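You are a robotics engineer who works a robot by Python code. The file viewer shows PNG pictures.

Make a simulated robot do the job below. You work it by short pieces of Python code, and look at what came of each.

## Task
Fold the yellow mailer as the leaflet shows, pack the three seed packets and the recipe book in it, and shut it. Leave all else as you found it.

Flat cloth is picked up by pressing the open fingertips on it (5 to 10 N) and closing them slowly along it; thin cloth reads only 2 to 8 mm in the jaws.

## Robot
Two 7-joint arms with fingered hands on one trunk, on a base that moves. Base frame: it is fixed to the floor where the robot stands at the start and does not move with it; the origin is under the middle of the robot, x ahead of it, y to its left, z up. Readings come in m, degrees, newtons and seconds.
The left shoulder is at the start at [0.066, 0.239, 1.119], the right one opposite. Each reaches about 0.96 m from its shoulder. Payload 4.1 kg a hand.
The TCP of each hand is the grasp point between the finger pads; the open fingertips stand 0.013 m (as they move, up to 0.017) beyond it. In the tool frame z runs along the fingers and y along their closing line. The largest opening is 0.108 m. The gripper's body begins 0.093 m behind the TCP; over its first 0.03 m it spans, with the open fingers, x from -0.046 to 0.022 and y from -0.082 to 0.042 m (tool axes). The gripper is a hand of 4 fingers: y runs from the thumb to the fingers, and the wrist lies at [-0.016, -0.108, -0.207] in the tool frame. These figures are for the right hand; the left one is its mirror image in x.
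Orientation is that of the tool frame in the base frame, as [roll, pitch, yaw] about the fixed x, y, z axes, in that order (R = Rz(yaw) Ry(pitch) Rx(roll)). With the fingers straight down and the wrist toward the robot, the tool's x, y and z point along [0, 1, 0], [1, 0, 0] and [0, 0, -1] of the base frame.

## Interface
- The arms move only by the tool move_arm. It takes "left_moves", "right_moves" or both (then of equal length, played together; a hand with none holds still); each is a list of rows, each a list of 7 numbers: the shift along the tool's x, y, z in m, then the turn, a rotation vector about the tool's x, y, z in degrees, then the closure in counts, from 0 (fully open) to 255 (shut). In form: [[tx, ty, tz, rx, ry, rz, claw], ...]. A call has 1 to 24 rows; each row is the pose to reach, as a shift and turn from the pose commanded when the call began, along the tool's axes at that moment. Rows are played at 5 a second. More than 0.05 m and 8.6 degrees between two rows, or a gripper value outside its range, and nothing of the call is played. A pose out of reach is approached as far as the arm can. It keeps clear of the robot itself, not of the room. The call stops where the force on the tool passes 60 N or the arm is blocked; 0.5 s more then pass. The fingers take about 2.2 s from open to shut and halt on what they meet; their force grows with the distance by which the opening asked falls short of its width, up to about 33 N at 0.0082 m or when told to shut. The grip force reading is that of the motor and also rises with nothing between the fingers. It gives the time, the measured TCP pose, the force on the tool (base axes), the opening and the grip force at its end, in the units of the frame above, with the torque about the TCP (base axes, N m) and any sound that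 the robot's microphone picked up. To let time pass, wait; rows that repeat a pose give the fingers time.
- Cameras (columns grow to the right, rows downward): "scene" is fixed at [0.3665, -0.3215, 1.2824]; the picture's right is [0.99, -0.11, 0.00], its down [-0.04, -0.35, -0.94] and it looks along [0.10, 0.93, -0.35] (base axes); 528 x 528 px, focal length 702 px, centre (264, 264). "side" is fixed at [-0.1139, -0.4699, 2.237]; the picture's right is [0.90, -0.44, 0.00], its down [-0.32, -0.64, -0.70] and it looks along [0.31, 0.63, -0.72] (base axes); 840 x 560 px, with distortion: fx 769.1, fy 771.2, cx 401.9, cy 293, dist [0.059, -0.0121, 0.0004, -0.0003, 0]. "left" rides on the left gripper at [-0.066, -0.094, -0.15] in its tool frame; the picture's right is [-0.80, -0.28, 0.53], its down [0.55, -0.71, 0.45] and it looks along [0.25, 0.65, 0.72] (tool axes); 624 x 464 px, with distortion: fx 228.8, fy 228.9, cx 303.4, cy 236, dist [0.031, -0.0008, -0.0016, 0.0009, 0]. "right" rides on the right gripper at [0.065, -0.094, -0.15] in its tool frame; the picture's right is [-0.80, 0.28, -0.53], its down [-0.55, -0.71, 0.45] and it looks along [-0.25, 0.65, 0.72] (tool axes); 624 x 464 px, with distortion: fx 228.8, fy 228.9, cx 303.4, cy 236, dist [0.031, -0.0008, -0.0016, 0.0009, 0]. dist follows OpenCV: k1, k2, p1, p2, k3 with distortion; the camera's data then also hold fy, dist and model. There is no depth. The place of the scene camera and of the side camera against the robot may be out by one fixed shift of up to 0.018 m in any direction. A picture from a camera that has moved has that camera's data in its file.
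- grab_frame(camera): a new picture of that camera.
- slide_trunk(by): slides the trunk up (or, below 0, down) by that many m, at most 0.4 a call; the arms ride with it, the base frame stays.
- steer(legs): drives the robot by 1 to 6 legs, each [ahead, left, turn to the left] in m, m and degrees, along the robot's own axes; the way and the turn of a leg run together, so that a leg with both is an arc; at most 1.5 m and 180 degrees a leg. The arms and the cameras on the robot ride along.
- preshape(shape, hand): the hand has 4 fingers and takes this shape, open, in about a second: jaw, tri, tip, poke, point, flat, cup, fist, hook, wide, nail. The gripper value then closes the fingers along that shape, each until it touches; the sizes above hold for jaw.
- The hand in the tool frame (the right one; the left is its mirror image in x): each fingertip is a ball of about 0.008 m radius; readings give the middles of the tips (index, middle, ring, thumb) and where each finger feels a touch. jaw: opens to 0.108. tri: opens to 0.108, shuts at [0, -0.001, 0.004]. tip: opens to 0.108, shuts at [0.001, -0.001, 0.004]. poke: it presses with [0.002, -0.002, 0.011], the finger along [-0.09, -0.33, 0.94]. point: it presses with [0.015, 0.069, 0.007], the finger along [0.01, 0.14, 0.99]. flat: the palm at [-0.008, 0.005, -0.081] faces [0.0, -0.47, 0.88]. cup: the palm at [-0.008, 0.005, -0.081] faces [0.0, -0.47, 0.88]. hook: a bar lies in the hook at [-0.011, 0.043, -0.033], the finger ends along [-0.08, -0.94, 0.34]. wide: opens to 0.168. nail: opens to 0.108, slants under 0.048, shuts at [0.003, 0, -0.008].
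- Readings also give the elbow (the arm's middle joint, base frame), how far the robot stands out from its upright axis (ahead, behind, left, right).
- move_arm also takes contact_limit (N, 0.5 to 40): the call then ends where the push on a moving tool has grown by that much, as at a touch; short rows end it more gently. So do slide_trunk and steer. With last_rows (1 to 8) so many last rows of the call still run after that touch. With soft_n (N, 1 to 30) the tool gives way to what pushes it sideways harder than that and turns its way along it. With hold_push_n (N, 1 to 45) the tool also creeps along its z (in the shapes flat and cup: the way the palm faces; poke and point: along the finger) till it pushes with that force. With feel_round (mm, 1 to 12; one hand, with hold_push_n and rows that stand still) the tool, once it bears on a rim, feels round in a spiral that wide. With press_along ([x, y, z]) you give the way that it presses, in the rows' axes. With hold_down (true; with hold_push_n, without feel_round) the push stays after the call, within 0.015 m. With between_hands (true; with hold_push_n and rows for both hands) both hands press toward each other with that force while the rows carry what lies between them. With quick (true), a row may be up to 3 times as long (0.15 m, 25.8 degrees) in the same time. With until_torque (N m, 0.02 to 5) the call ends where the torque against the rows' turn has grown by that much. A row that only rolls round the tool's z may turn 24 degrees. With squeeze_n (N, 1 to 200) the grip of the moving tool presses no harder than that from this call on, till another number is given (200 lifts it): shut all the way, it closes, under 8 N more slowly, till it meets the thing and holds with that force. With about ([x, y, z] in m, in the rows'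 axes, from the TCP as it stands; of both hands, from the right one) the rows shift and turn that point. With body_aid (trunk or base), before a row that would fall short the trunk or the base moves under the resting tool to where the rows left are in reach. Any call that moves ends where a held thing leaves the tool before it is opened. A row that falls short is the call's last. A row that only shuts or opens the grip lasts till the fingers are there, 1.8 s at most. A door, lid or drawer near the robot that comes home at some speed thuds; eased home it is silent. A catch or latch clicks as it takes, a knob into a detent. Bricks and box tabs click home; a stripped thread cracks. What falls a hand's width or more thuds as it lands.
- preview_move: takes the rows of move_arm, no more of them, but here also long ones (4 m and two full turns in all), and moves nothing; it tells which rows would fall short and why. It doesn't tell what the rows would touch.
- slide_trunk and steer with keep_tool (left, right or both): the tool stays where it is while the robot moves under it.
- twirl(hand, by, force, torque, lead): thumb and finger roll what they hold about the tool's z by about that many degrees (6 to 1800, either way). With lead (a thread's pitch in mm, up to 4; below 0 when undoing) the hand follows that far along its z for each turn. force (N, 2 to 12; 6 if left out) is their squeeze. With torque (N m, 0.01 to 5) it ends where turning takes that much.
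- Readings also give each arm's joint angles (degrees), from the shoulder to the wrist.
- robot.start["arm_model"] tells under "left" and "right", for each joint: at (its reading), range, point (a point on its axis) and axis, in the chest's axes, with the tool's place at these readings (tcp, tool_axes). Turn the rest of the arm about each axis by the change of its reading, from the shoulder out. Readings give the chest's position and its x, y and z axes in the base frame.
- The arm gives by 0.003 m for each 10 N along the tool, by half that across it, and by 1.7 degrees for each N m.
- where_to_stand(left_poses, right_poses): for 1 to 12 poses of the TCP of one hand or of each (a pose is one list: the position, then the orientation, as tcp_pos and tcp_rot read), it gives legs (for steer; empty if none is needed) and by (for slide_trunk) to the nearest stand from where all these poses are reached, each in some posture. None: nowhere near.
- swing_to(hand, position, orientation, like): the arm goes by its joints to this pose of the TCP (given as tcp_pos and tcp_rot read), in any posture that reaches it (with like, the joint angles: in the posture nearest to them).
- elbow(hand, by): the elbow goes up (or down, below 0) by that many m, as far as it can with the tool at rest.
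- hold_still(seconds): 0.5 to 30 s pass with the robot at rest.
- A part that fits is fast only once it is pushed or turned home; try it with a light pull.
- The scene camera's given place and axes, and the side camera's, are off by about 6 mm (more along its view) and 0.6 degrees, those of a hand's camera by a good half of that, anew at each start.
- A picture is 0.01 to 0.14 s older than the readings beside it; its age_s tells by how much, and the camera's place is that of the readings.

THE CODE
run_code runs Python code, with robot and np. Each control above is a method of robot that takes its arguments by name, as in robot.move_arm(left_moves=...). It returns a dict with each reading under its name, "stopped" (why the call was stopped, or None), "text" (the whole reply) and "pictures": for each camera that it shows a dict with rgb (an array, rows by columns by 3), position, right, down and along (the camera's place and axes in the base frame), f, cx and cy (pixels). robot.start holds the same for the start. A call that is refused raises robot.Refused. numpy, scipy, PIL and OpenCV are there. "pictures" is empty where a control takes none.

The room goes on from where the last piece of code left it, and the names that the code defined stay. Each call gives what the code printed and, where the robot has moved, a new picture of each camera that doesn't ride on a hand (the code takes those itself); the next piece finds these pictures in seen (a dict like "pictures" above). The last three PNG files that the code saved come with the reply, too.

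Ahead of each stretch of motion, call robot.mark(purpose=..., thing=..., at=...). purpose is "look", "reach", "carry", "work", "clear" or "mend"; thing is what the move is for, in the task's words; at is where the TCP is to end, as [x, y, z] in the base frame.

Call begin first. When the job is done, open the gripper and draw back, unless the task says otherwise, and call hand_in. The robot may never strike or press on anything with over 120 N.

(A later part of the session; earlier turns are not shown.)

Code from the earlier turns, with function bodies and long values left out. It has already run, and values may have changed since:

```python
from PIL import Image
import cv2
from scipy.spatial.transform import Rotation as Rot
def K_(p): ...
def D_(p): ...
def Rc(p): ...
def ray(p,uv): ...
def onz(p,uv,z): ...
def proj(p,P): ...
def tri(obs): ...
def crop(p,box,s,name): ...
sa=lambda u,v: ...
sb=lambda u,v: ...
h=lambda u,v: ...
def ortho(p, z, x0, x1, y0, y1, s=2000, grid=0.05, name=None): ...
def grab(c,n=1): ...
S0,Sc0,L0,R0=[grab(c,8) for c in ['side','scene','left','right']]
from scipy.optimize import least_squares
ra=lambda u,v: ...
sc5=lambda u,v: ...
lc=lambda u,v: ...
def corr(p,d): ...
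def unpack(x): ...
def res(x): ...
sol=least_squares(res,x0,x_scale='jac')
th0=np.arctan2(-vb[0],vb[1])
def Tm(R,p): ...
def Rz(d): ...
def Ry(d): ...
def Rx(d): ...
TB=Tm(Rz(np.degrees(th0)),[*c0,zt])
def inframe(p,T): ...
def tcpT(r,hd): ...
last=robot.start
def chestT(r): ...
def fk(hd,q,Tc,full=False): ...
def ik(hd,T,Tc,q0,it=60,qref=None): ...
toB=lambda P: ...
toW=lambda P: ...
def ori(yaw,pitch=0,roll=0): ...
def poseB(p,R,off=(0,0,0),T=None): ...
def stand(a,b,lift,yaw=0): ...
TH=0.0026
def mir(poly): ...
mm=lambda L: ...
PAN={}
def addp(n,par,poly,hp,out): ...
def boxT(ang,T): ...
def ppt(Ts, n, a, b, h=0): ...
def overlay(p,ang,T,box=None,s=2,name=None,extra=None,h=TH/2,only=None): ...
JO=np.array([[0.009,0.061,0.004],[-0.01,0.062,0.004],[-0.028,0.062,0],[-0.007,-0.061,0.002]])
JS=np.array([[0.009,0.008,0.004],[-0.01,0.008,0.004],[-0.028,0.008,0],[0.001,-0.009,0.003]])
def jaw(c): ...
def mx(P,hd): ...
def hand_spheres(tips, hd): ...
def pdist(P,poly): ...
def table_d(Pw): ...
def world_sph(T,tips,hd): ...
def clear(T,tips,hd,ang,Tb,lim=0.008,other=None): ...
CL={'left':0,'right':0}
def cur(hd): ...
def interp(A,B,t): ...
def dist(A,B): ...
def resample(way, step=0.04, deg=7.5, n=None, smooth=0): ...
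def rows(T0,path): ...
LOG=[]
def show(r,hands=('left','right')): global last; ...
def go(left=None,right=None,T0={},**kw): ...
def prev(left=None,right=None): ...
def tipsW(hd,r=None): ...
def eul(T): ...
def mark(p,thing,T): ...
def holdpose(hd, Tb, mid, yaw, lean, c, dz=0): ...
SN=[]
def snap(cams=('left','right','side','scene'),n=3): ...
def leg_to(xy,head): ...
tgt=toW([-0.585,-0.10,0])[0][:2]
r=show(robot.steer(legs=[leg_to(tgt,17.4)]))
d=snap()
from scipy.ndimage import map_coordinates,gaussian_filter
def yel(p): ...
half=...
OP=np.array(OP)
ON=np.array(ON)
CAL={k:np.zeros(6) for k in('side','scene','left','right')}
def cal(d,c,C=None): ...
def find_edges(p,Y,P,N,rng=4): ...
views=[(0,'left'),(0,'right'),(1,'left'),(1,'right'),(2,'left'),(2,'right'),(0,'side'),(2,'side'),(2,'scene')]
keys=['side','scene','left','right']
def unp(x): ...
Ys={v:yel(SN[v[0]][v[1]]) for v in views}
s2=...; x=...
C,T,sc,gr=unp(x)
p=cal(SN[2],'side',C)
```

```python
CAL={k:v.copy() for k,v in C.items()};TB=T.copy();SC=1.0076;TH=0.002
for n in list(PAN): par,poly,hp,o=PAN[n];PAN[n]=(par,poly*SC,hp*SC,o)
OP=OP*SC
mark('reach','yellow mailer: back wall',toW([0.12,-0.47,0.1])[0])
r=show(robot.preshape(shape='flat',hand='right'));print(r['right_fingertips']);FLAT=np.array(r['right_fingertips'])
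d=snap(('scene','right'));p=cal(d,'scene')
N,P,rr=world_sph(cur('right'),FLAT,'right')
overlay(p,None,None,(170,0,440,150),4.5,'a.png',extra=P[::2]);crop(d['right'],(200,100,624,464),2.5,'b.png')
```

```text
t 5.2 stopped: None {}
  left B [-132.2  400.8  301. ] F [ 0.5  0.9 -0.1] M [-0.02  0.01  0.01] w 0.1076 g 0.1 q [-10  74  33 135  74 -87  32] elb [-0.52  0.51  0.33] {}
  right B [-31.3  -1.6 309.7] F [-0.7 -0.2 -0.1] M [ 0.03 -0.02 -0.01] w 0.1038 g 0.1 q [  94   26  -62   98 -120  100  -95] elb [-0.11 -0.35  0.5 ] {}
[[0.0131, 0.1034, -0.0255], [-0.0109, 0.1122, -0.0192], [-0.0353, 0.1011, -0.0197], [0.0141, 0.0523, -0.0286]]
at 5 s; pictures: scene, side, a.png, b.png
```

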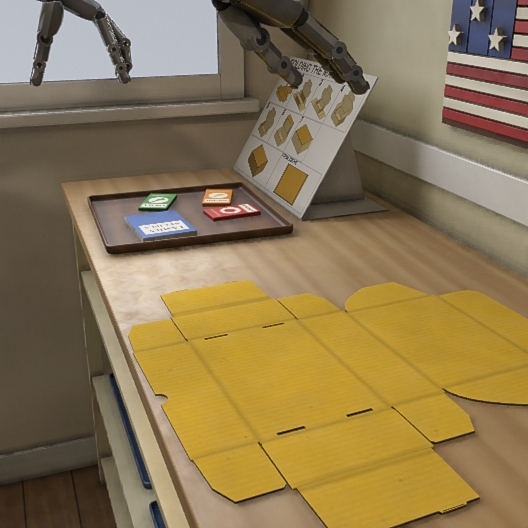

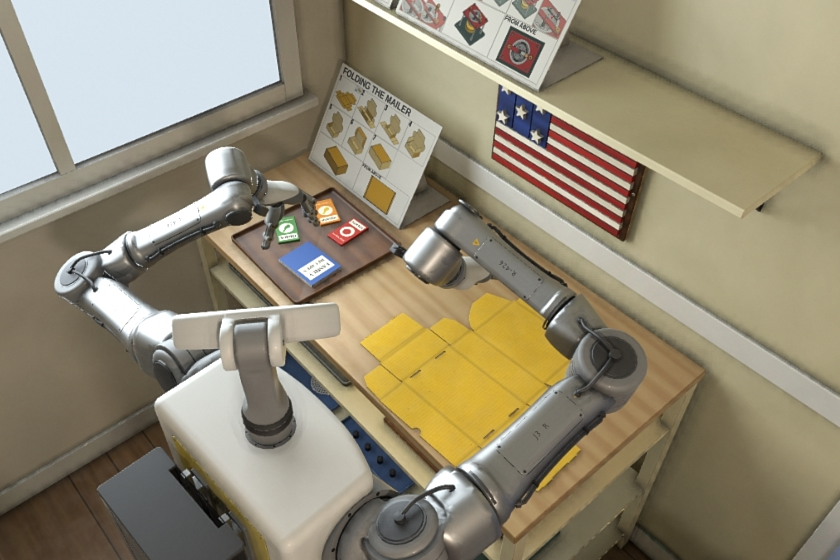

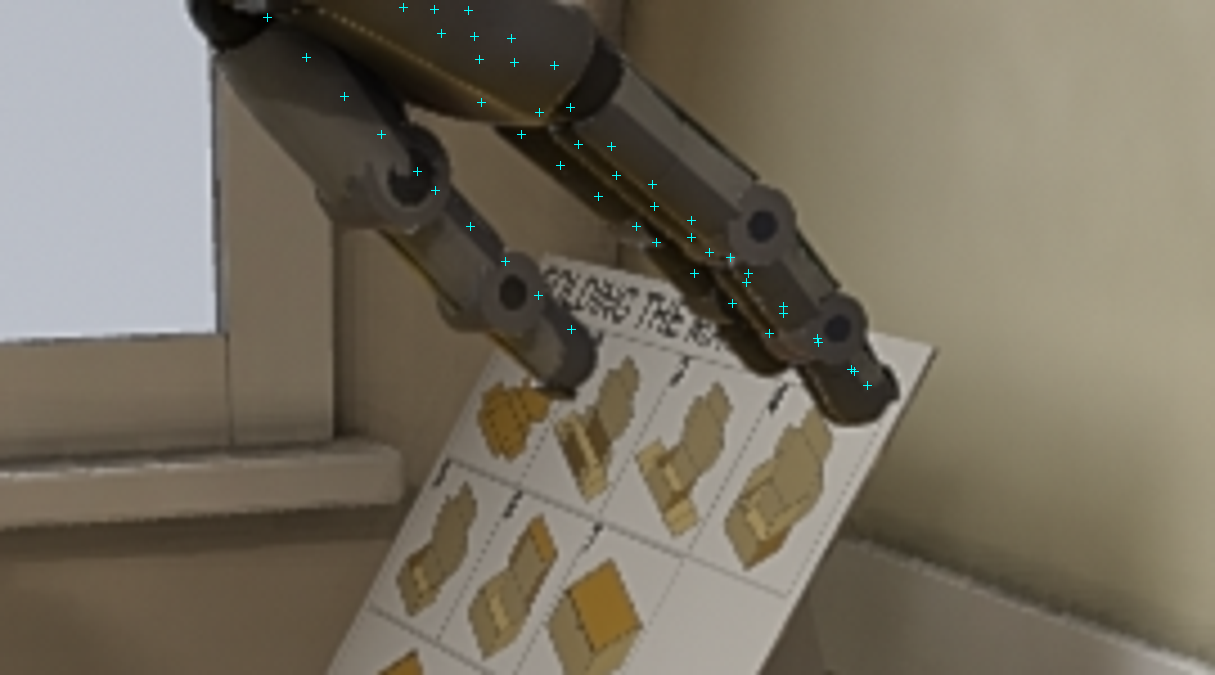

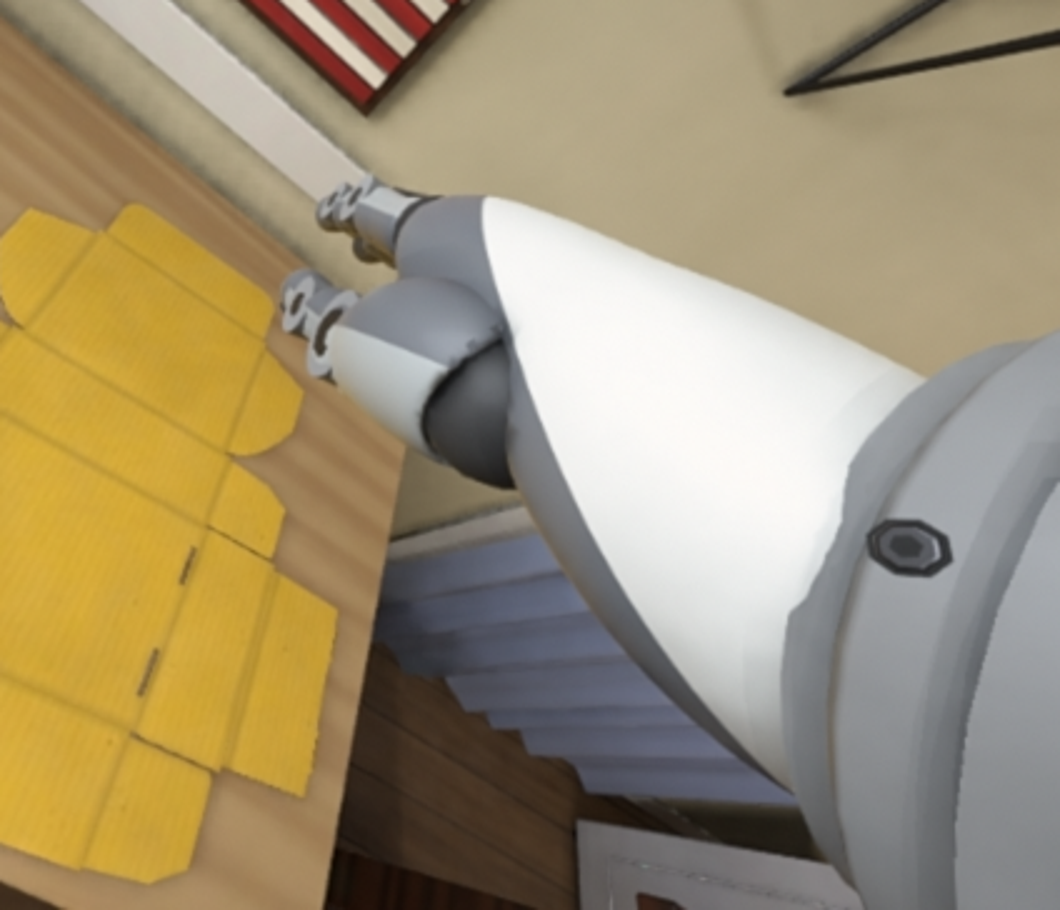

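```python
crop(SN[1]['right'],(250,250,624,464),3,'a.png')
X,e=tri([(cal(SN[0],'right'),h(808,675)),(cal(SN[3],'right'),(200+578/2.5,100+822/2.5))]);print('white corner',toB(X),e)
MID=FLAT[1]
Tc=chestT(last);q0=np.array(last['right_joint angles'])
Tw=poseB((0.185,-0.385,0.05),ori(70,15),MID)
for ref in([45,35,-30,80,85,-75,-60],[50,45,-45,80,70,-75,-50]):
    q1,e=ik('right',Tw,Tc,ref,qref=ref);print(q1.round(),e)
    for t in np.linspace(0,1,9):
        T,P,_=fk('right',q0+(q1-q0)*t,Tc,True);print('  ',toB(T[:3,3])[0].round(2),'tip',toB((T@np.r_[MID,1])[:3])[0].round(2),'elb',toB(P[3])[0].round(2),'wr',toB(P[5])[0].round(2))
TB2=TB@Tm(np.eye(3),[-0.05,-0.182,0])
def lidpose(th,Tb):
    f=lambda v:np.interp(th,[0,15,30,45,60,90,120],v)
    r=f([.165,.16,.145,.13,.115,.105,.10]);b=f([-.150,-.147,-.115,-.09,-.085,-.085,-.085]);hh=f([-.022,-.022,-.018,-.012,-.011,-.011,-.011])
    Ts=boxT({'back':th},np.eye(4));p=ppt(Ts,'back',0.0761+r,b,hh)
    return poseB(p,ori(f([70,75,85,95,105,112,112]),f([15,15,15,15,15,10,5]),f([0,0,0,-5,-10,-10,0])),MID,Tb)
q=q1
for th in(0,7,15,30,45,60,75,90,105,120):
    T=lidpose(th,TB2);q,e=ik('right',T,Tc,q);_,P,_=fk('right',q,Tc,True)
    print(th,q.round(),round(e,3),'wr',toB(P[5])[0].round(2),clear(T,FLAT,'right',{'back':th},TB2,0.004))
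```

```text
white corner [[ 0.18133948 -1.47204513 -0.61982751]] [array([-0.1,  0.9]), array([ 0.2, -1. ])]
[ 46.  40. -17.  43.  96. -78. -82.] 5.791353573432425e-16
   [-0.03 -0.    0.31] tip [ 0.08 -0.02  0.33] elb [-0.11 -0.35  0.49] wr [-0.14 -0.02  0.52]
   [-0.09  0.07  0.35] tip [0.01 0.07 0.31] elb [-0.11 -0.37  0.46] wr [-0.09 -0.06  0.55]
   [-0.07  0.1   0.49] tip [0.   0.13 0.41] elb [-0.11 -0.4   0.43] wr [-0.03 -0.11  0.57]
   [0.06 0.03 0.63] tip [0.11 0.09 0.54] elb [-0.12 -0.42  0.39] wr [ 0.05 -0.19  0.56]
   [ 0.25 -0.14  0.64] tip [ 0.28 -0.06  0.57] elb [-0.13 -0.45  0.36] wr [ 0.11 -0.29  0.52]
   [ 0.38 -0.35  0.5 ] tip [ 0.41 -0.25  0.46] elb [-0.15 -0.47  0.33] wr [ 0.16 -0.39  0.46]
   [ 0.38 -0.49  0.27] tip [ 0.41 -0.38  0.25] elb [-0.17 -0.49  0.3 ] wr [ 0.17 -0.49  0.36]
   [ 0.27 -0.52  0.08] tip [ 0.31 -0.41  0.09] elb [-0.19 -0.52  0.28] wr [ 0.15 -0.57  0.27]
   [ 0.14 -0.48  0.  ] tip [ 0.18 -0.39  0.05] elb [-0.22 -0.54  0.25] wr [ 0.1  -0.63  0.17]
[ 46.  40. -19.  43.  98. -77. -82.] 6.374712761721848e-16
   [-0.03 -0.    0.31] tip [ 0.08 -0.02  0.33] elb [-0.11 -0.35  0.49] wr [-0.14 -0.02  0.52]
   [-0.09  0.07  0.35] tip [0.01 0.07 0.31] elb [-0.11 -0.37  0.46] wr [-0.09 -0.06  0.55]
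   [-0.07  0.1   0.49] tip [0.   0.13 0.41] elb [-0.11 -0.4   0.43] wr [-0.02 -0.11  0.57]
   [0.06 0.04 0.62] tip [0.11 0.09 0.54] elb [-0.12 -0.42  0.39] wr [ 0.05 -0.19  0.56]
   [ 0.25 -0.14  0.64] tip [ 0.28 -0.05  0.57] elb [-0.13 -0.45  0.36] wr [ 0.11 -0.29  0.52]
   [ 0.38 -0.35  0.5 ] tip [ 0.41 -0.24  0.45] elb [-0.15 -0.47  0.33] wr [ 0.16 -0.39  0.45]
   [ 0.38 -0.49  0.27] tip [ 0.41 -0.38  0.25] elb [-0.17 -0.5   0.3 ] wr [ 0.17 -0.49  0.36]
   [ 0.27 -0.52  0.08] tip [ 0.31 -0.41  0.09] elb [-0.19 -0.52  0.28] wr [ 0.15 -0.57  0.27]
   [ 0.14 -0.48  0.  ] tip [ 0.18 -0.39  0.05] elb [-0.22 -0.54  0.26] wr [ 0.1  -0.63  0.17]
0 [ 53.  29. -15.  21.  91. -74. -96.] 0.001 wr [ 0.11 -0.58  0.1 ] {'wR': 'idx2:1'}
7 [ 54.  30. -15.  21.  91. -77. -96.] 0.0 wr [ 0.12 -0.58  0.12] {'wR': 'idx2:-3'}
15 [ 52.  31. -16.  29.  91. -80. -92.] 0.0 wr [ 0.12 -0.58  0.14] {'wR': 'idx2:-6'}
30 [ 53.  32. -17.  37.  92. -87. -90.] 0.0 wr [ 0.14 -0.56  0.18] {'wR': 'mid1:-12'}
45 [ 48.  34. -17.  52.  93. -90. -88.] 0.0 wr [ 0.14 -0.53  0.21] {'lid': 'idx2:-3', 'wR': 'mid1:-11'}
60 [ 47.  34. -17.  57.  95. -93. -94.] 0.0 wr [ 0.13 -0.53  0.22] {'lid': 'idx2:-2', 'wR': 'mid1:-5'}
75 [ 44.  37. -18.  66.  95. -95. -91.] 0.0 wr [ 0.12 -0.52  0.24] {'lid': 'idx2:-1', 'wR': 'idx1:-12'}
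90 [ 42.  38. -18.  74.  95. -97. -89.] 0.0 wr [ 0.11 -0.51  0.25] {'lid': 'idx2:-2', 'wR': 'idx2:-11'}
105 [ 40.  40. -20.  80.  95. -99. -82.] 0.0 wr [ 0.09 -0.5   0.26] {'lid': 'idx2:-5', 'wR': 'idx2:-9'}
120 [  39.   41.  -21.   84.   95. -101.  -77.] 0.0 wr [ 0.08 -0.48  0.26] {'lid': 'idx2:-8', 'wR': 'idx2:-8'}
at 5 s; pictures: a.png
```

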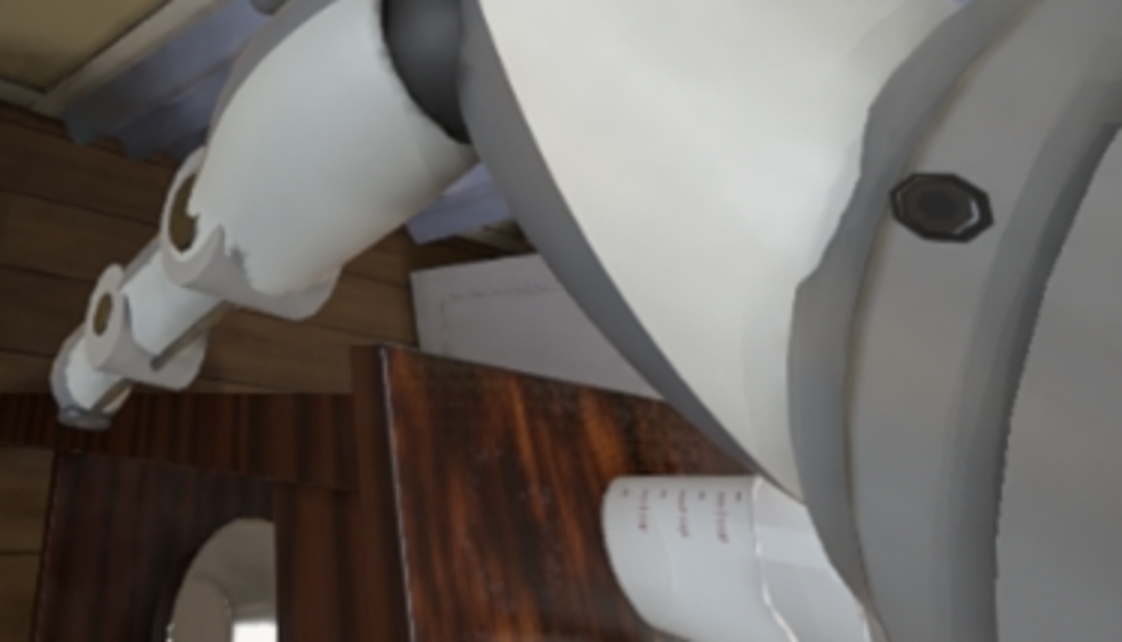

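```python
p1=cal(SN[1],'right');X,e=tri([(cal(SN[0],'right'),h(880,725)),(p1,(250+385/3-.5,250+348/3-.5))]);print('top corner',toB(X),e)
for uv in((603,520),(620,478),(650,630)):print(toB(onz(p1,(250+uv[0]/3,250+uv[1]/3),X[2])).round(3))
J0=toB(onz(p1,(250+610/3,250+480/3),X[2]))[0]
for uv in((755,478),(830,520),(880,640)):
    d=ray(p1,(250+uv[0]/3,250+uv[1]/3))[0]@TB[:3,:3];o=toB(p1['position'])[0];t=(J0[1]-o[1])/d[1];print('jug',(o+d*t).round(3))
best=[]
for a,b,z,yaw,pit in[(0.0,-0.3,0.2,50,15),(-0.05,-0.25,0.15,40,0),(0.05,-0.33,0.15,60,15),(-0.1,-0.3,0.2,30,20),(0.0,-0.25,0.12,60,0),(0.0,-0.3,0.25,20,30),(0.05,-0.3,0.3,30,50)]:
    Tw=poseB((a,b,z),ori(yaw,pit),MID);ref=[30,35,-30,90,70,-70,-30];q1,e=ik('right',Tw,Tc,ref,qref=ref)
    A=toB(cur('right')[:3,3])[0];Bq=toB(Tw[:3,3])[0];Ps=np.array([toB(fk('right',q0+(q1-q0)*t,Tc)[:3,3])[0] for t in np.linspace(0,1,21)])
    u=(Bq-A)/np.linalg.norm(Bq-A);s=np.clip((Ps-A)@u,0,np.linalg.norm(Bq-A));print((a,b,z,yaw,pit),q1.round(),round(e,3),'dev',np.linalg.norm(Ps-A-s[:,None]*u,axis=1).max().round(2),'max',Ps.max(0).round(2),'min',Ps.min(0).round(2))
```

```text
top corner [[-0.0243345  -0.6865006   0.02495861]] [array([-0., -0.]), array([0., 0.])]
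[[-0.132 -0.916  0.025]]
[[-0.104 -0.958  0.025]]
[[-0.197 -0.939  0.025]]
jug [-0.094 -0.942  0.136]
jug [-0.114 -0.942  0.172]
jug [-0.172 -0.942  0.172]
(0.0, -0.3, 0.2, 50, 15) [  6.  46.   0. 135.  68. -73. -10.] 0.0 dev 0.35 max [0.11 0.07 0.63] min [-0.21 -0.37  0.15]
(-0.05, -0.25, 0.15, 40, 0) [  9.  38. -15. 142.  44. -95.  14.] 0.05 dev 0.3 max [0.08 0.1  0.6 ] min [-0.22 -0.33  0.1 ]
(0.05, -0.33, 0.15, 60, 15) [ 13.  49.  -4. 113.  84. -69. -34.] 0.0 dev 0.37 max [0.2  0.07 0.62] min [-0.17 -0.41  0.1 ]
(-0.1, -0.3, 0.2, 30, 20) [-20.  26.  -2. 142.  34. -77.   1.] 0.172 dev 0.26 max [0.05 0.09 0.55] min [-0.22 -0.4   0.02]
(0.0, -0.25, 0.12, 60, 0) [ 18.  49. -18. 128.  67. -78. -10.] 0.0 dev 0.3 max [0.14 0.08 0.6 ] min [-0.2  -0.34  0.1 ]
(0.0, -0.3, 0.25, 20, 30) [ -2.  14.  -7. 142.  17. -77.   3.] 0.068 dev 0.32 max [0.05 0.12 0.6 ] min [-0.25 -0.33  0.12]
(0.05, -0.3, 0.3, 30, 50) [  1.  14.   3. 136.  43. -51. -16.] 0.0 dev 0.34 max [0.07 0.1  0.63] min [-0.26 -0.32  0.2 ]
at 5 s; pictures: none, as the robot has not moved
```

```python
from scipy.optimize import minimize
Tw=poseB((0.17,-0.38,0.06),ori(65,15),MID);ref=[40,40,-20,60,90,-75,-70];q1,e=ik('right',Tw,Tc,ref,qref=ref);print(q1.round(),e)
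def leg(qa,qb,n=11):
    o=[fk('right',qa+(qb-qa)*t,Tc,True) for t in np.linspace(0,1,n)]
    Ps=toB(np.array([v[0][:3,3] for v in o]));tp=toB(np.array([(v[0]@np.r_[MID,1])[:3] for v in o]));A,Bq=Ps[0],Ps[-1];u=(Bq-A)/np.linalg.norm(Bq-A);s=np.clip((Ps-A)@u,0,np.linalg.norm(Bq-A))
    return Ps,tp,np.linalg.norm(Ps-A-s[:,None]*u,axis=1).max(),toB(np.array([v[1][3] for v in o]))
def cost(qm):
    c=0
    for qa,qb in((q0,qm),(qm,q1)):
        Ps,tp,dv,el=leg(qa,qb,8);c+=np.linalg.norm(np.diff(Ps,axis=0),axis=1).sum()+10*max(0,dv-.13)+10*max(0,tp[:,0].max()-.25)+10*max(0,.05-tp[:,2].min())+10*max(0,min(Ps[0,2],Ps[-1,2])-Ps[:,2].min()-.025)+10*max(0,-el[:,1].min()-.62)+10*max(0,.13-el[:,2].min())+0.003*np.abs(qb-qa).max()+0.0005*np.linalg.norm(qb-qa)
    return c
o=minimize(cost,[35,30,-40,100,-20,0,-80],method='Nelder-Mead',options=dict(maxfev=900,initial_simplex=np.array([35,30,-40,100,-20,0,-80])+np.vstack([np.zeros(7),np.eye(7)*15])));qm=o.x;print(qm.round(),o.fun)
for qa,qb in((q0,qm),(qm,q1)):
    Ps,tp,dv,el=leg(qa,qb,7);print(dv);print(np.c_[Ps,tp,el].round(2))
```

```text
[ 35.  43. -15.  65.  93. -72. -67.] 3.276262278963566e-16
[ 58.  62. -87. 103.  21. -16. -20.] 1.8423072180774858
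0.11098492011759878
[[-0.03 -0.    0.31  0.08 -0.02  0.33 -0.11 -0.35  0.49]
 [-0.1   0.01  0.27  0.   -0.01  0.23 -0.11 -0.4   0.46]
 [-0.14  0.03  0.3  -0.07  0.01  0.2  -0.13 -0.45  0.43]
 [-0.09  0.03  0.34 -0.1   0.02  0.22 -0.15 -0.5   0.41]
 [ 0.02 -0.02  0.33 -0.04  0.01  0.24 -0.17 -0.54  0.39]
 [ 0.12 -0.14  0.24  0.05 -0.06  0.2  -0.21 -0.58  0.37]
 [ 0.14 -0.31  0.09  0.12 -0.2   0.08 -0.24 -0.62  0.36]]
0.10334982166770132
[[ 0.14 -0.31  0.09  0.12 -0.2   0.08 -0.24 -0.62  0.36]
 [ 0.19 -0.36  0.1   0.19 -0.25  0.09 -0.24 -0.61  0.34]
 [ 0.21 -0.41  0.1   0.24 -0.3   0.09 -0.24 -0.6   0.32]
 [ 0.21 -0.45  0.08  0.25 -0.35  0.08 -0.25 -0.59  0.29]
 [ 0.19 -0.48  0.05  0.24 -0.37  0.06 -0.25 -0.58  0.27]
 [ 0.15 -0.48  0.02  0.21 -0.38  0.05 -0.26 -0.58  0.24]
 [ 0.12 -0.47  0.01  0.17 -0.38  0.06 -0.27 -0.57  0.22]]
at 5 s; pictures: none, as the robot has not moved
```

```python
Tw=poseB((0.17,-0.38,0.075),ori(65,15),MID);q1,e=ik('right',Tw,Tc,q1)
qm2=np.array([60,60,-87,103,18,-20,-22.]);Tmid=fk('right',qm2,Tc);print(toB(Tmid[:3,3]))
mn=9
for qa,qb in((q0,qm2),(qm2,q1)):
    for t in np.linspace(0,1,15):
        N,P,rr=world_sph(fk('right',qa+(qb-qa)*t,Tc),FLAT,'right');mn=min(mn,(table_d(P)-rr).min())
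print('min table clearance',mn)
assert mn>0.045
mark('reach','yellow mailer: back wall and lid',Tw)
show(robot.swing_to(hand='right',position=Tmid[:3,3].tolist(),orientation=eul(Tmid),like=qm2.tolist()),['right'])
show(robot.swing_to(hand='right',position=Tw[:3,3].tolist(),orientation=eul(Tw),like=q1.tolist()),['right'])
HM=(-0.03,0.02)
Th=holdpose('left',TB,HM,-72,30,80,0.012);Th2=holdpose('left',TB,(HM[0],HM[1]+0.02),-68,28,80,0.08)
for bk in(110,120,130):print(bk,clear(holdpose('left',TB,HM,-72,30,80),jaw(80),'left',{'back':bk,'lid':8},TB,0.02))
pl=resample([(cur('left'),0),(Th2,80),(Th,80)],0.04,7.5,smooth=2);print(len(pl));prev(left=pl)
```

```text
[[ 0.14602749 -0.29230555  0.10112476]]
min table clearance 0.062151502654027156
t 8.9 stopped: None {}
  right B [ 145.6 -291.8  101.6] F [ 0.5 -0.1  0.2] M [-0.04  0.01  0.  ] w 0.1038 g 0.0 q [ 60  61 -87 104  18 -20 -22] elb [-0.24 -0.61  0.36] {}
t 11.3 stopped: None {}
  right B [ 115.9 -468.3   26.6] F [-0.9 -0.7 -0.1] M [-0.01  0.03  0.  ] w 0.1038 g 0.0 q [ 35  44 -14  68  93 -73 -65] elb [-0.28 -0.58  0.22] {}
110 {'base': 'idx2:0', 'table': 'idx2:2'}
120 {'base': 'idx2:0', 'lid': 'rng1:17', 'table': 'idx2:2'}
130 {'base': 'idx2:0', 'back': 'rng2:16', 'lid': 'palm:-9', 'tuck': 'wrist:-25', 'table': 'idx2:2'}
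13
left hand would fall short: row 5, 6, 7 (row 5: joint 4 at its end (1 is at the shoulder); short by 0.027 m and 4.0 degrees; another posture of the arm reaches the last pose; with body_aid the robot looks for a place from which the rows are in reach)
left fingertips at the last pose, as now bent (base frame): [[0.471, 0.347, 0.864], [0.484, 0.358, 0.874], [0.493, 0.368, 0.886], [0.398, 0.446, 0.863]]
at 11 s; pictures: scene, side
```

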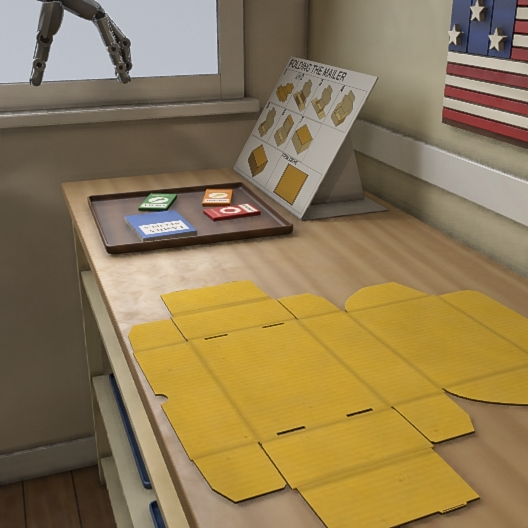

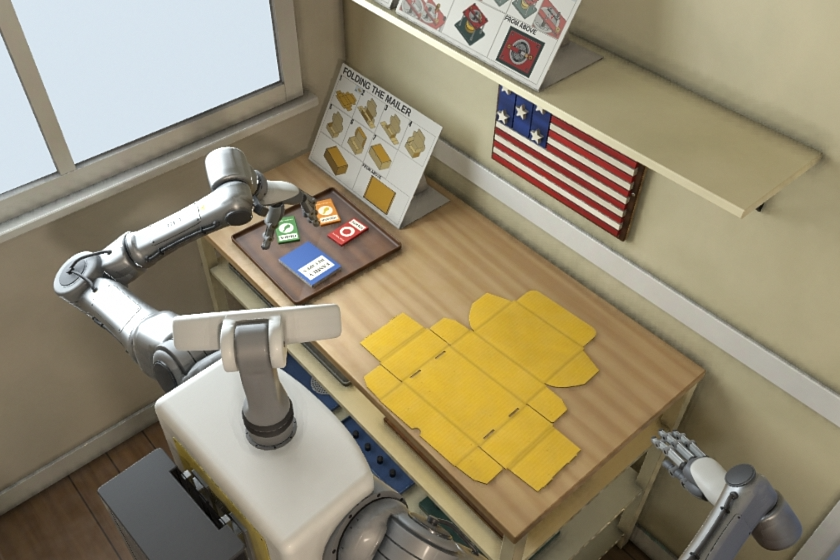

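```python
snap(('side','scene','right'))
Tv=holdpose('left',TB,(0.0,0.24,0),-50,12,40,0.13);Th2=holdpose('left',TB,(-0.02,0.03),-70,28,80,0.06)
pl=resample([(cur('left'),0),(Tv,40),(Th2,80),(Th,80)],0.04,7.5,smooth=2);print(len(pl))
t=robot.preview_move(left_moves=rows(cur('left'),pl))['text'];print(t)
if 'fall short' not in t.split('\n')[0] or 'no row' in t:
    mark('reach','yellow mailer: hold its base',Th)
    go(left=pl);print(last['left_fingertips'],(toB(tipsW('left'))*1000).round(1))
    d=snap(('left',));overlay(cal(d,'left'),{},TB,None,2,'a.png')
```

```text
13
every row is in reach
left fingertips at the last pose, as now bent (base frame): [[0.471, 0.347, 0.864], [0.484, 0.358, 0.874], [0.493, 0.368, 0.886], [0.398, 0.446, 0.863]]
t 14.9 stopped: None {"left joints allow a turn about the tool's z of": [260.0, -70.0]}
  left B [-28.8  20.6  25.5] F [0.4 0.1 0.9] M [0.   0.   0.01] w 0.0753 g 0.0 q [ 16  38 -47 124  12 -58  -6] elb [-0.38  0.35  0.13] {}
  right B [ 115.7 -470.9   26.9] F [0.5 0.2 0.4] M [0.02 0.03 0.  ] w 0.1038 g 0.0 q [ 35  44 -14  68  93 -73 -65] elb [-0.28 -0.58  0.22] {}
[[-0.0088, 0.0457, 0.0035], [0.01, 0.0442, 0.0037], [0.0271, 0.0456, -0.0004], [0.0041, -0.0449, 0.0033]] [[-14.4 -23.7  22.4]
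 [ -0.6 -14.5  31.4]
 [ 11.1  -9.3  43.5]
 [-43.1  63.2  20.6]]
at 15 s; pictures: scene, side, a.png
```

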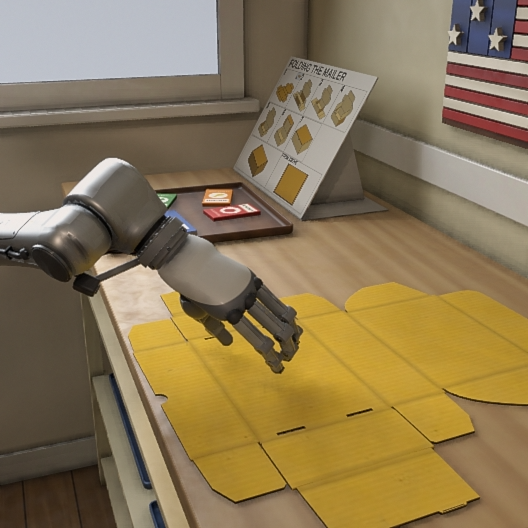

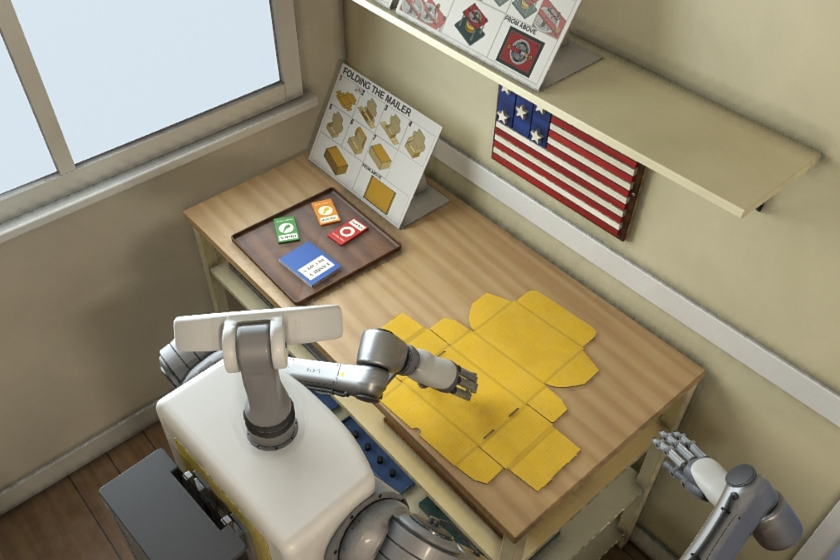

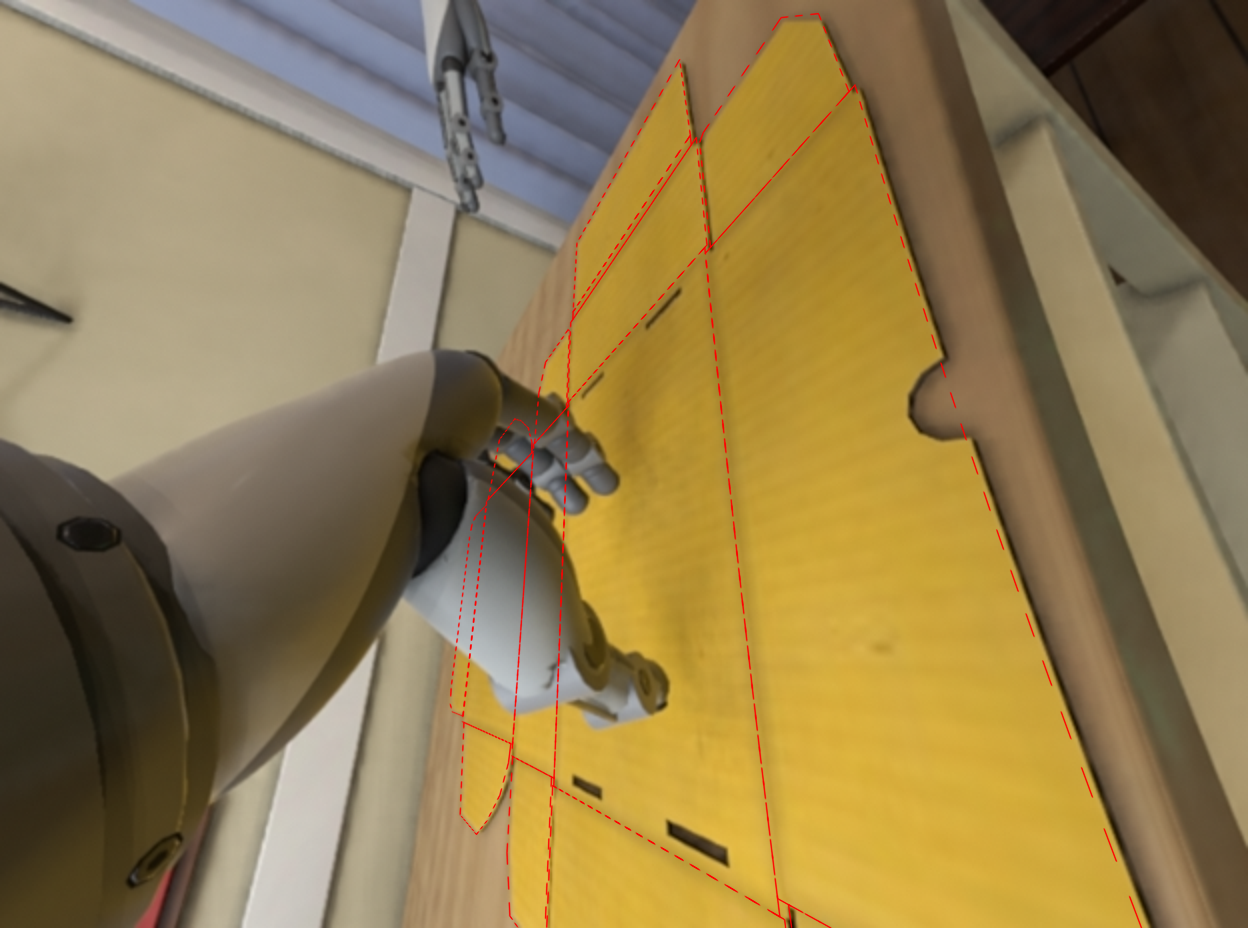

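```python
def rot_about(T,p,axis,deg):
    R=Rot.from_rotvec(np.array(axis,float)/np.linalg.norm(axis)*np.radians(deg)).as_matrix();return Tm(R,p-R@p)@T
def shiftB(T,v): return Tm(np.eye(3),TB[:3,:3]@np.array(v,float))@T
tp=tipsW('left');dv=tp[0]-tp[3];ang=np.degrees(np.arctan2(dv[2],np.linalg.norm(dv[:2])))
T1=rot_about(cur('left'),(tp[0]+tp[3])/2,np.cross(dv,[0,0,1]),-ang)
r=go(left=[(shiftB(T1,[0,0,-z]),80) for z in(0.005,0.009,0.012,0.014,0.016,0.018)],contact_limit=4)
print((toB(tipsW('left'))*1000).round(1));print(r['text'][:1500])
```

```text
t 16.4 stopped: stopped in row 5 (left hand): the force on the tool changed by as much as was asked; the commanded pose now lies on the row's line, as far along as the tool got {"left joints allow a turn about the tool's z of": [260.0, -70.0], 'stopped in row 5 (left hand)': "the force on the tool changed by as much as was asked; the commanded pose now lies on the row's line, as far along as the tool got"}
  left B [-29.9  20.5  13.6] F [0.2 0.4 0.2] M [ 0.01 -0.01  0.01] w 0.0753 g 0.0 q [ 17  37 -48 123  12 -58  -7] elb [-0.38  0.34  0.13] {'left_touch': [[-0.0125, 0.0469, 0.0116], None, None, None]}
  right B [ 115.9 -470.7   26.9] F [-0.7 -1.   0.1] M [-0.02  0.02 -0.01] w 0.1038 g 0.0 q [ 35  44 -14  68  93 -73 -65] elb [-0.28 -0.58  0.22] {}
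[[-15.4 -22.6   9.4]
 [ -1.8 -14.9  18.6]
 [ 10.  -10.   30.7]
 [-44.   63.3   9.5]]
t: 16.4
left_tcp_pos: [0.4335, 0.3968, 0.8563]
left_tcp_rot: [175.2, -29.6, 44.6]
left_wrist_force: [0.1, 0.5, 0.2]
left_torque: [0.01, -0.01, 0.01]
left_width: 0.0753
left_grasp_force: 0.0
left_shape: jaw
left_fingertips: [[-0.0081, 0.0448, 0.004], [0.01, 0.0442, 0.0037], [0.0271, 0.0456, -0.0004], [0.0041, -0.0449, 0.0033]]
left_touch: [[-0.0125, 0.0469, 0.0116], -, -, -]
left_joint angles: [16.7, 37.3, -48.0, 123.0, 12.1, -58.2, -6.8]
left_elbow: [-0.0019, 0.6008, 0.9687]
right_tcp_pos: [0.7189, -0.0288, 0.8696]
right_tcp_rot: [164.8, 0.1, 172.4]
right_wrist_force: [-0.4, -1.2, 0.1]
right_torque: [-0.02, 0.01, -0.01]
right_width: 0.1038
right_grasp_force: 0.0
right_shape: flat
right_fingertips: [[0.0137, 0.1042, -0.0269], [-0.0109, 0.1149, -0.0208], [-0.0348, 0.1058, -0.0255], [0.0138, 0.0528, -0.0296]]
right_joint angles: [34.6, 43.9, -13.5, 68.2, 93.4, -72.7, -64.8]
right_elbow: [0.3753, -0.2475, 1.0631]
left joints allow a turn about the tool's z of: [260.0, -70.0]
trunk travel left (down, up): [-0.773, 0.167]
robot x, y, heading: [-0.0587, 0.1149, 17.3]
stands out: [0.784, 0.289, 0.526, 0.574]
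chest position: [-0.0541, 0.1153, 1.2656]
chest axes: [[0.9548, 0.2974, -0.0036], [-0.2974, 0.9548, 0.0007], [0.0036, 0.0004, 1.0]]
stopped in row 5 (left hand): the force on the tool changed by as much as was asked; the commanded pose now lies on the row's line, as far along as the tool got
at 16 s; pictures: scene, side
```

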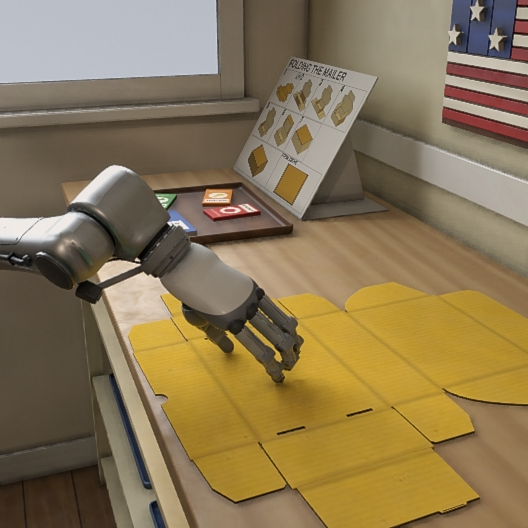

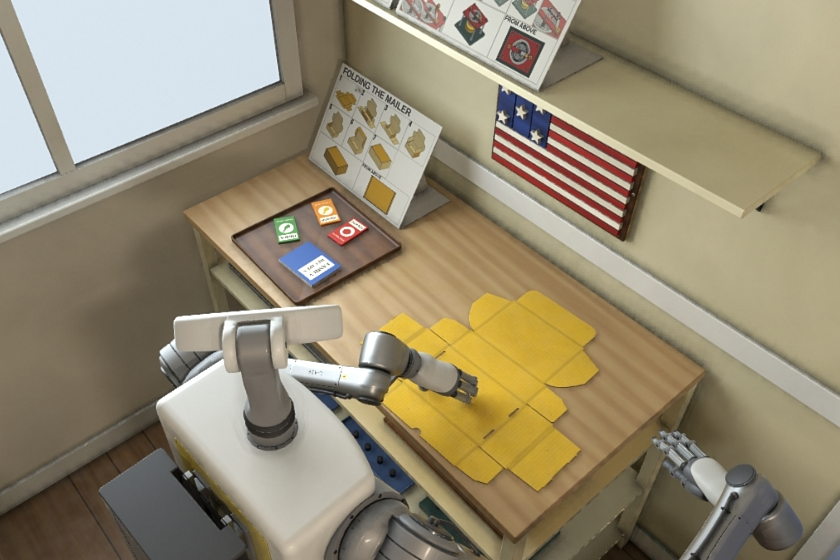

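```python
T1=cur('left');down=lambda T:(T[:3,:3].T@[0,0,-1.]).tolist()
v=np.array([-0.052,-0.181,0]);ss=[0,0,0]+[(1-np.cos(np.pi*k/12))/2 for k in range(1,13)]+[1]
pl=[(shiftB(T1,v*s),80) for s in ss]
t=robot.preview_move(left_moves=rows(T1,pl))['text'];print(t)
if t.startswith('every'):
    mark('work','yellow mailer: slide its flaps over the bench edge',pl[-1][0])
    r=go(left=pl,hold_push_n=7,press_along=down(T1));print((toB(tipsW('left'))*1000).round(1))
    TB2=shiftB(TB,v);d=snap();overlay(cal(d,'left'),{},TB2,None,2,'a.png');overlay(cal(d,'right'),{},TB2,None,2,'b.png')
```

```text
every row is in reach
left fingertips at the last pose, as now bent (base frame): [[0.466, 0.171, 0.851], [0.477, 0.182, 0.86], [0.487, 0.191, 0.872], [0.413, 0.245, 0.852]]
t 19.9 stopped: None {"left joints allow a turn about the tool's z of": [260.0, -50.0]}
  left B [ -80.5 -159.5   12.4] F [0.  1.5 4.4] M [0.09 0.06 0.04] w 0.0727 g 0.3 q [ 20  13 -61 116  -7 -72  -1] elb [-0.36  0.19  0.07] {'left_touch': [[-0.0124, 0.0439, 0.0113], None, None, [0.0008, -0.0496, 0.0123]]}
  right B [ 115.7 -470.9   26.9] F [ 0.  -0.6  0.7] M [ 0.02 -0.01  0.01] w 0.1038 g 0.0 q [ 35  44 -14  68  93 -73 -65] elb [-0.28 -0.58  0.22] {}
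[[ -67.4 -197.6    5.7]
 [ -52.3 -194.9   17.1]
 [ -40.4 -190.    29.2]
 [ -94.8 -116.8    8.7]]
at 20 s; pictures: scene, side, a.png, b.png
```

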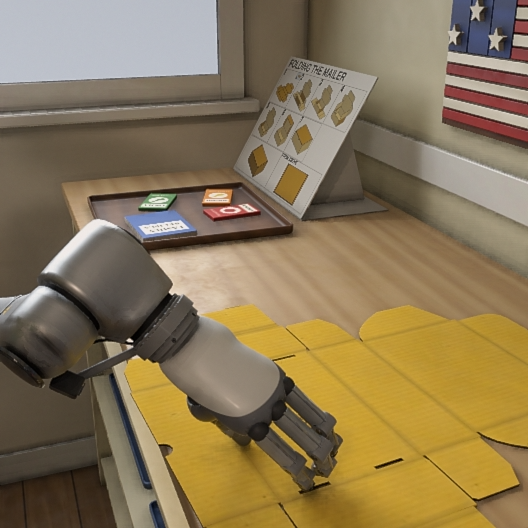

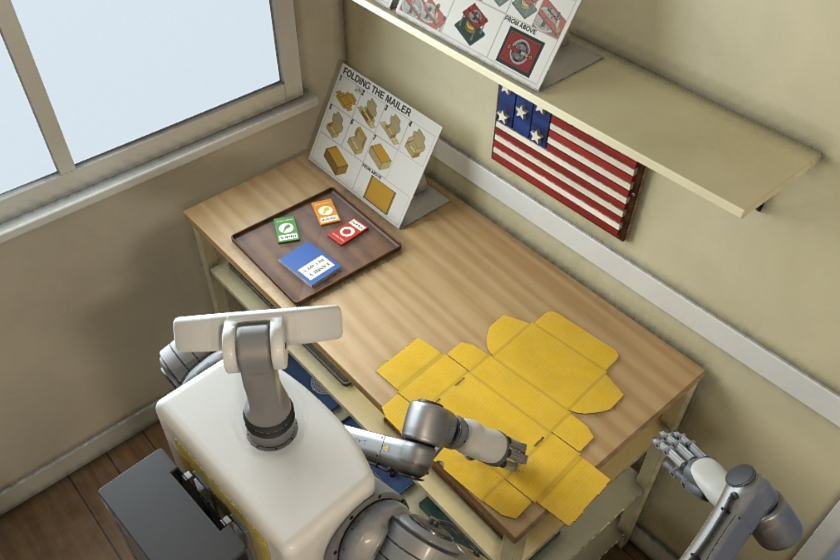

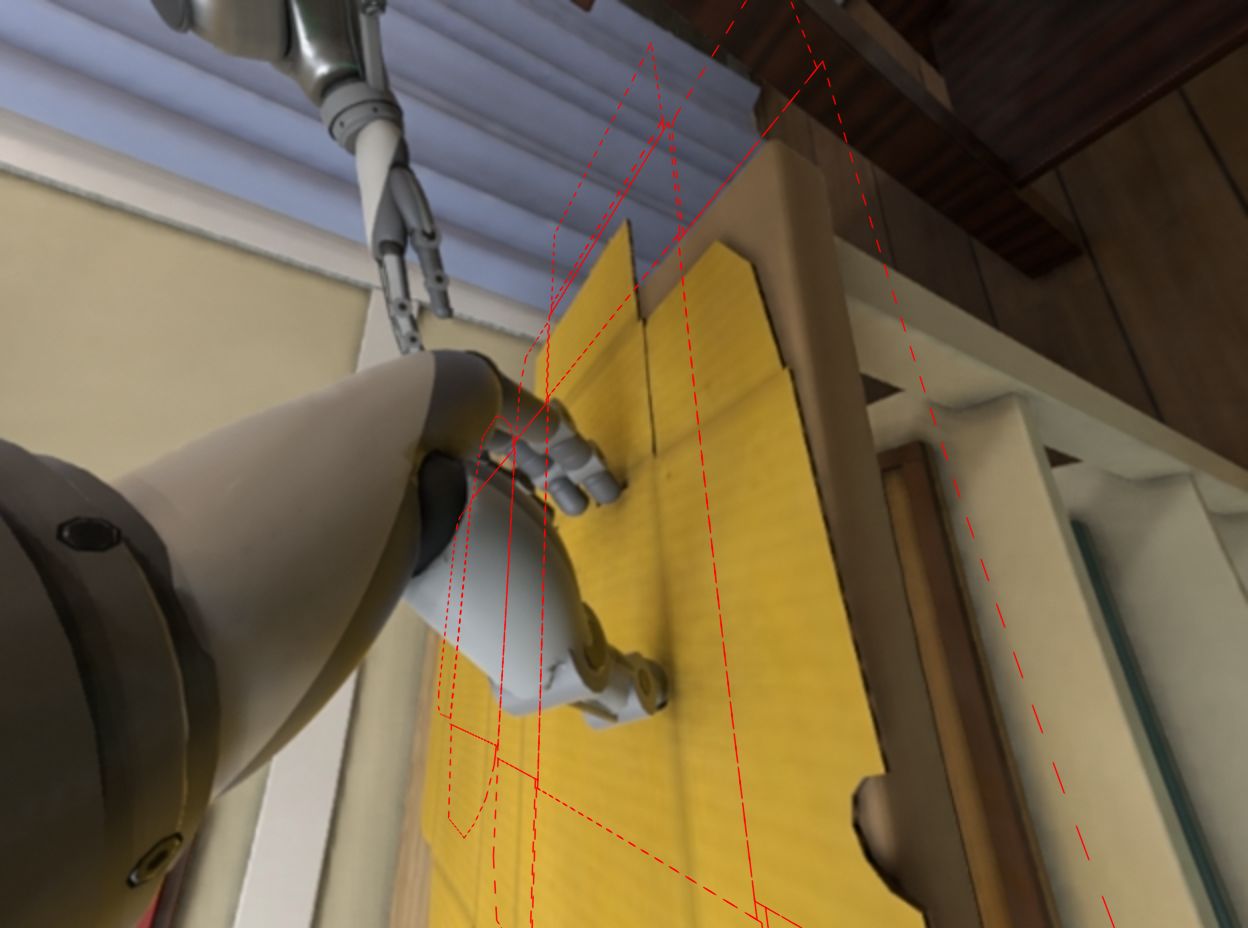

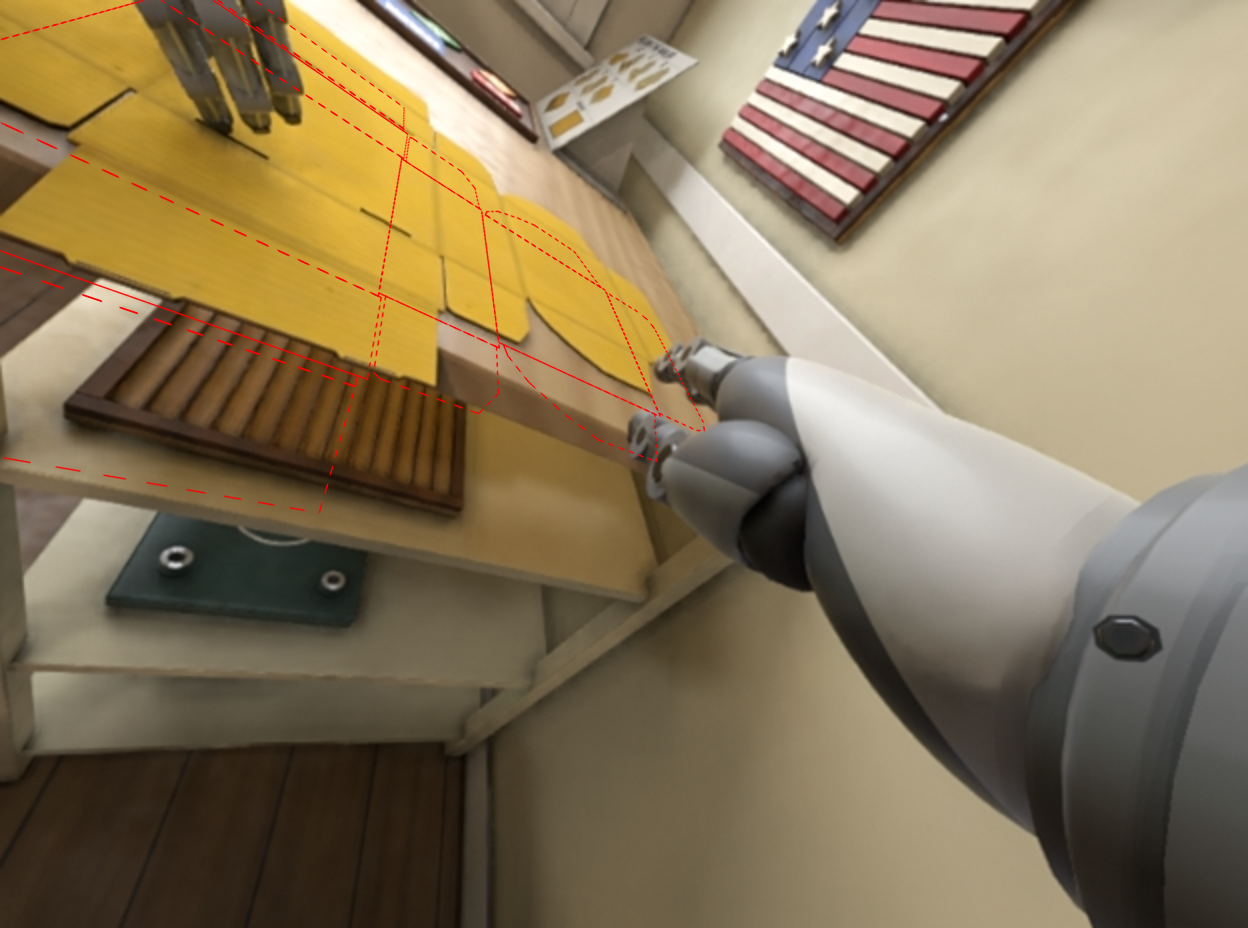

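```python
def fit_flat(d,T0,cams=('side','scene','left','right'),sel=None):
    x=np.zeros(3);Ys={c:yel(d[c]) for c in cams};ps={c:cal(d,c) for c in cams};O,N_=(OP,ON) if sel is None else (OP[sel],ON[sel])
    mk=lambda x:T0@Tm(Rz(x[2]),[x[0],x[1],0])
    for it in range(6):
        T=mk(x);P=O@T[:3,:3].T+T[:3,3];N=N_@T[:3,:3].T;ob={c:find_edges(ps[c],Ys[c],P,N,9 if it<3 else 3.5) for c in cams}
        def rs(x):
            T=mk(x);P=O@T[:3,:3].T+T[:3,3];return np.concatenate([((proj(ps[c],P[ob[c][0]])-ob[c][1][ob[c][0]])*ob[c][2][ob[c][0]]).sum(1) for c in cams if ob[c][0].any()])
        s=least_squares(rs,x,x_scale=[.001,.001,.5],loss='soft_l1',f_scale=.5);x=s.x
    T=mk(x);D=np.linalg.inv(TB)@T;print('blank at',(D[:2,3]*1000).round(1),'yaw',np.degrees(np.arctan2(D[1,0],D[0,0])).round(2),'res',np.median(np.abs(s.fun)).round(2),[int(ob[c][0].sum()) for c in cams]);return T
p=cal(d,'side');A=toB(onz(p,[(377,371),(570,524),(608,481),(420,338)],TB[2,3]));print(A)
yw=np.degrees(np.arctan2(-(A[0]+A[3]-A[1]-A[2])[0],(A[0]+A[3]-A[1]-A[2])[1]))
TX=fit_flat(d,TB@Tm(Rz(yw),[*A.mean(0)[:2],0]))
inX=lambda P,T=None:(np.atleast_2d(P)-(TX if T is None else T)[:3,3])@(TX if T is None else T)[:3,:3]
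print(last['left_fingertips'],(inX(tipsW('left'))*1000).round(1))
crop(d['scene'],(260,420,360,510),9,'a.png');crop(d['right'],(80,30,170,90),10,'b.png');crop(d['left'],(270,200,350,380),6,'c.png')
```

```text
[[-9.77018114e-02  1.77081664e-01  1.11022302e-16]
 [-7.90601133e-02 -3.55940052e-01  1.11022302e-16]
 [ 5.09633344e-02 -3.51341543e-01  1.11022302e-16]
 [ 4.26477687e-02  1.79469287e-01  1.11022302e-16]]
blank at [-21.6 -85.8] yaw 1.59 res 0.23 [280, 107, 82, 94]
[[-0.0084, 0.0395, 0.0059], [0.01, 0.0442, 0.0037], [0.0271, 0.0456, -0.0004], [0.0041, -0.0449, 0.0033]] [[ -48.9 -110.5    5.7]
 [ -33.7 -108.2   17.1]
 [ -21.7 -103.6   29.2]
 [ -74.   -28.9    8.7]]
at 20 s; pictures: a.png, b.png, c.png
```

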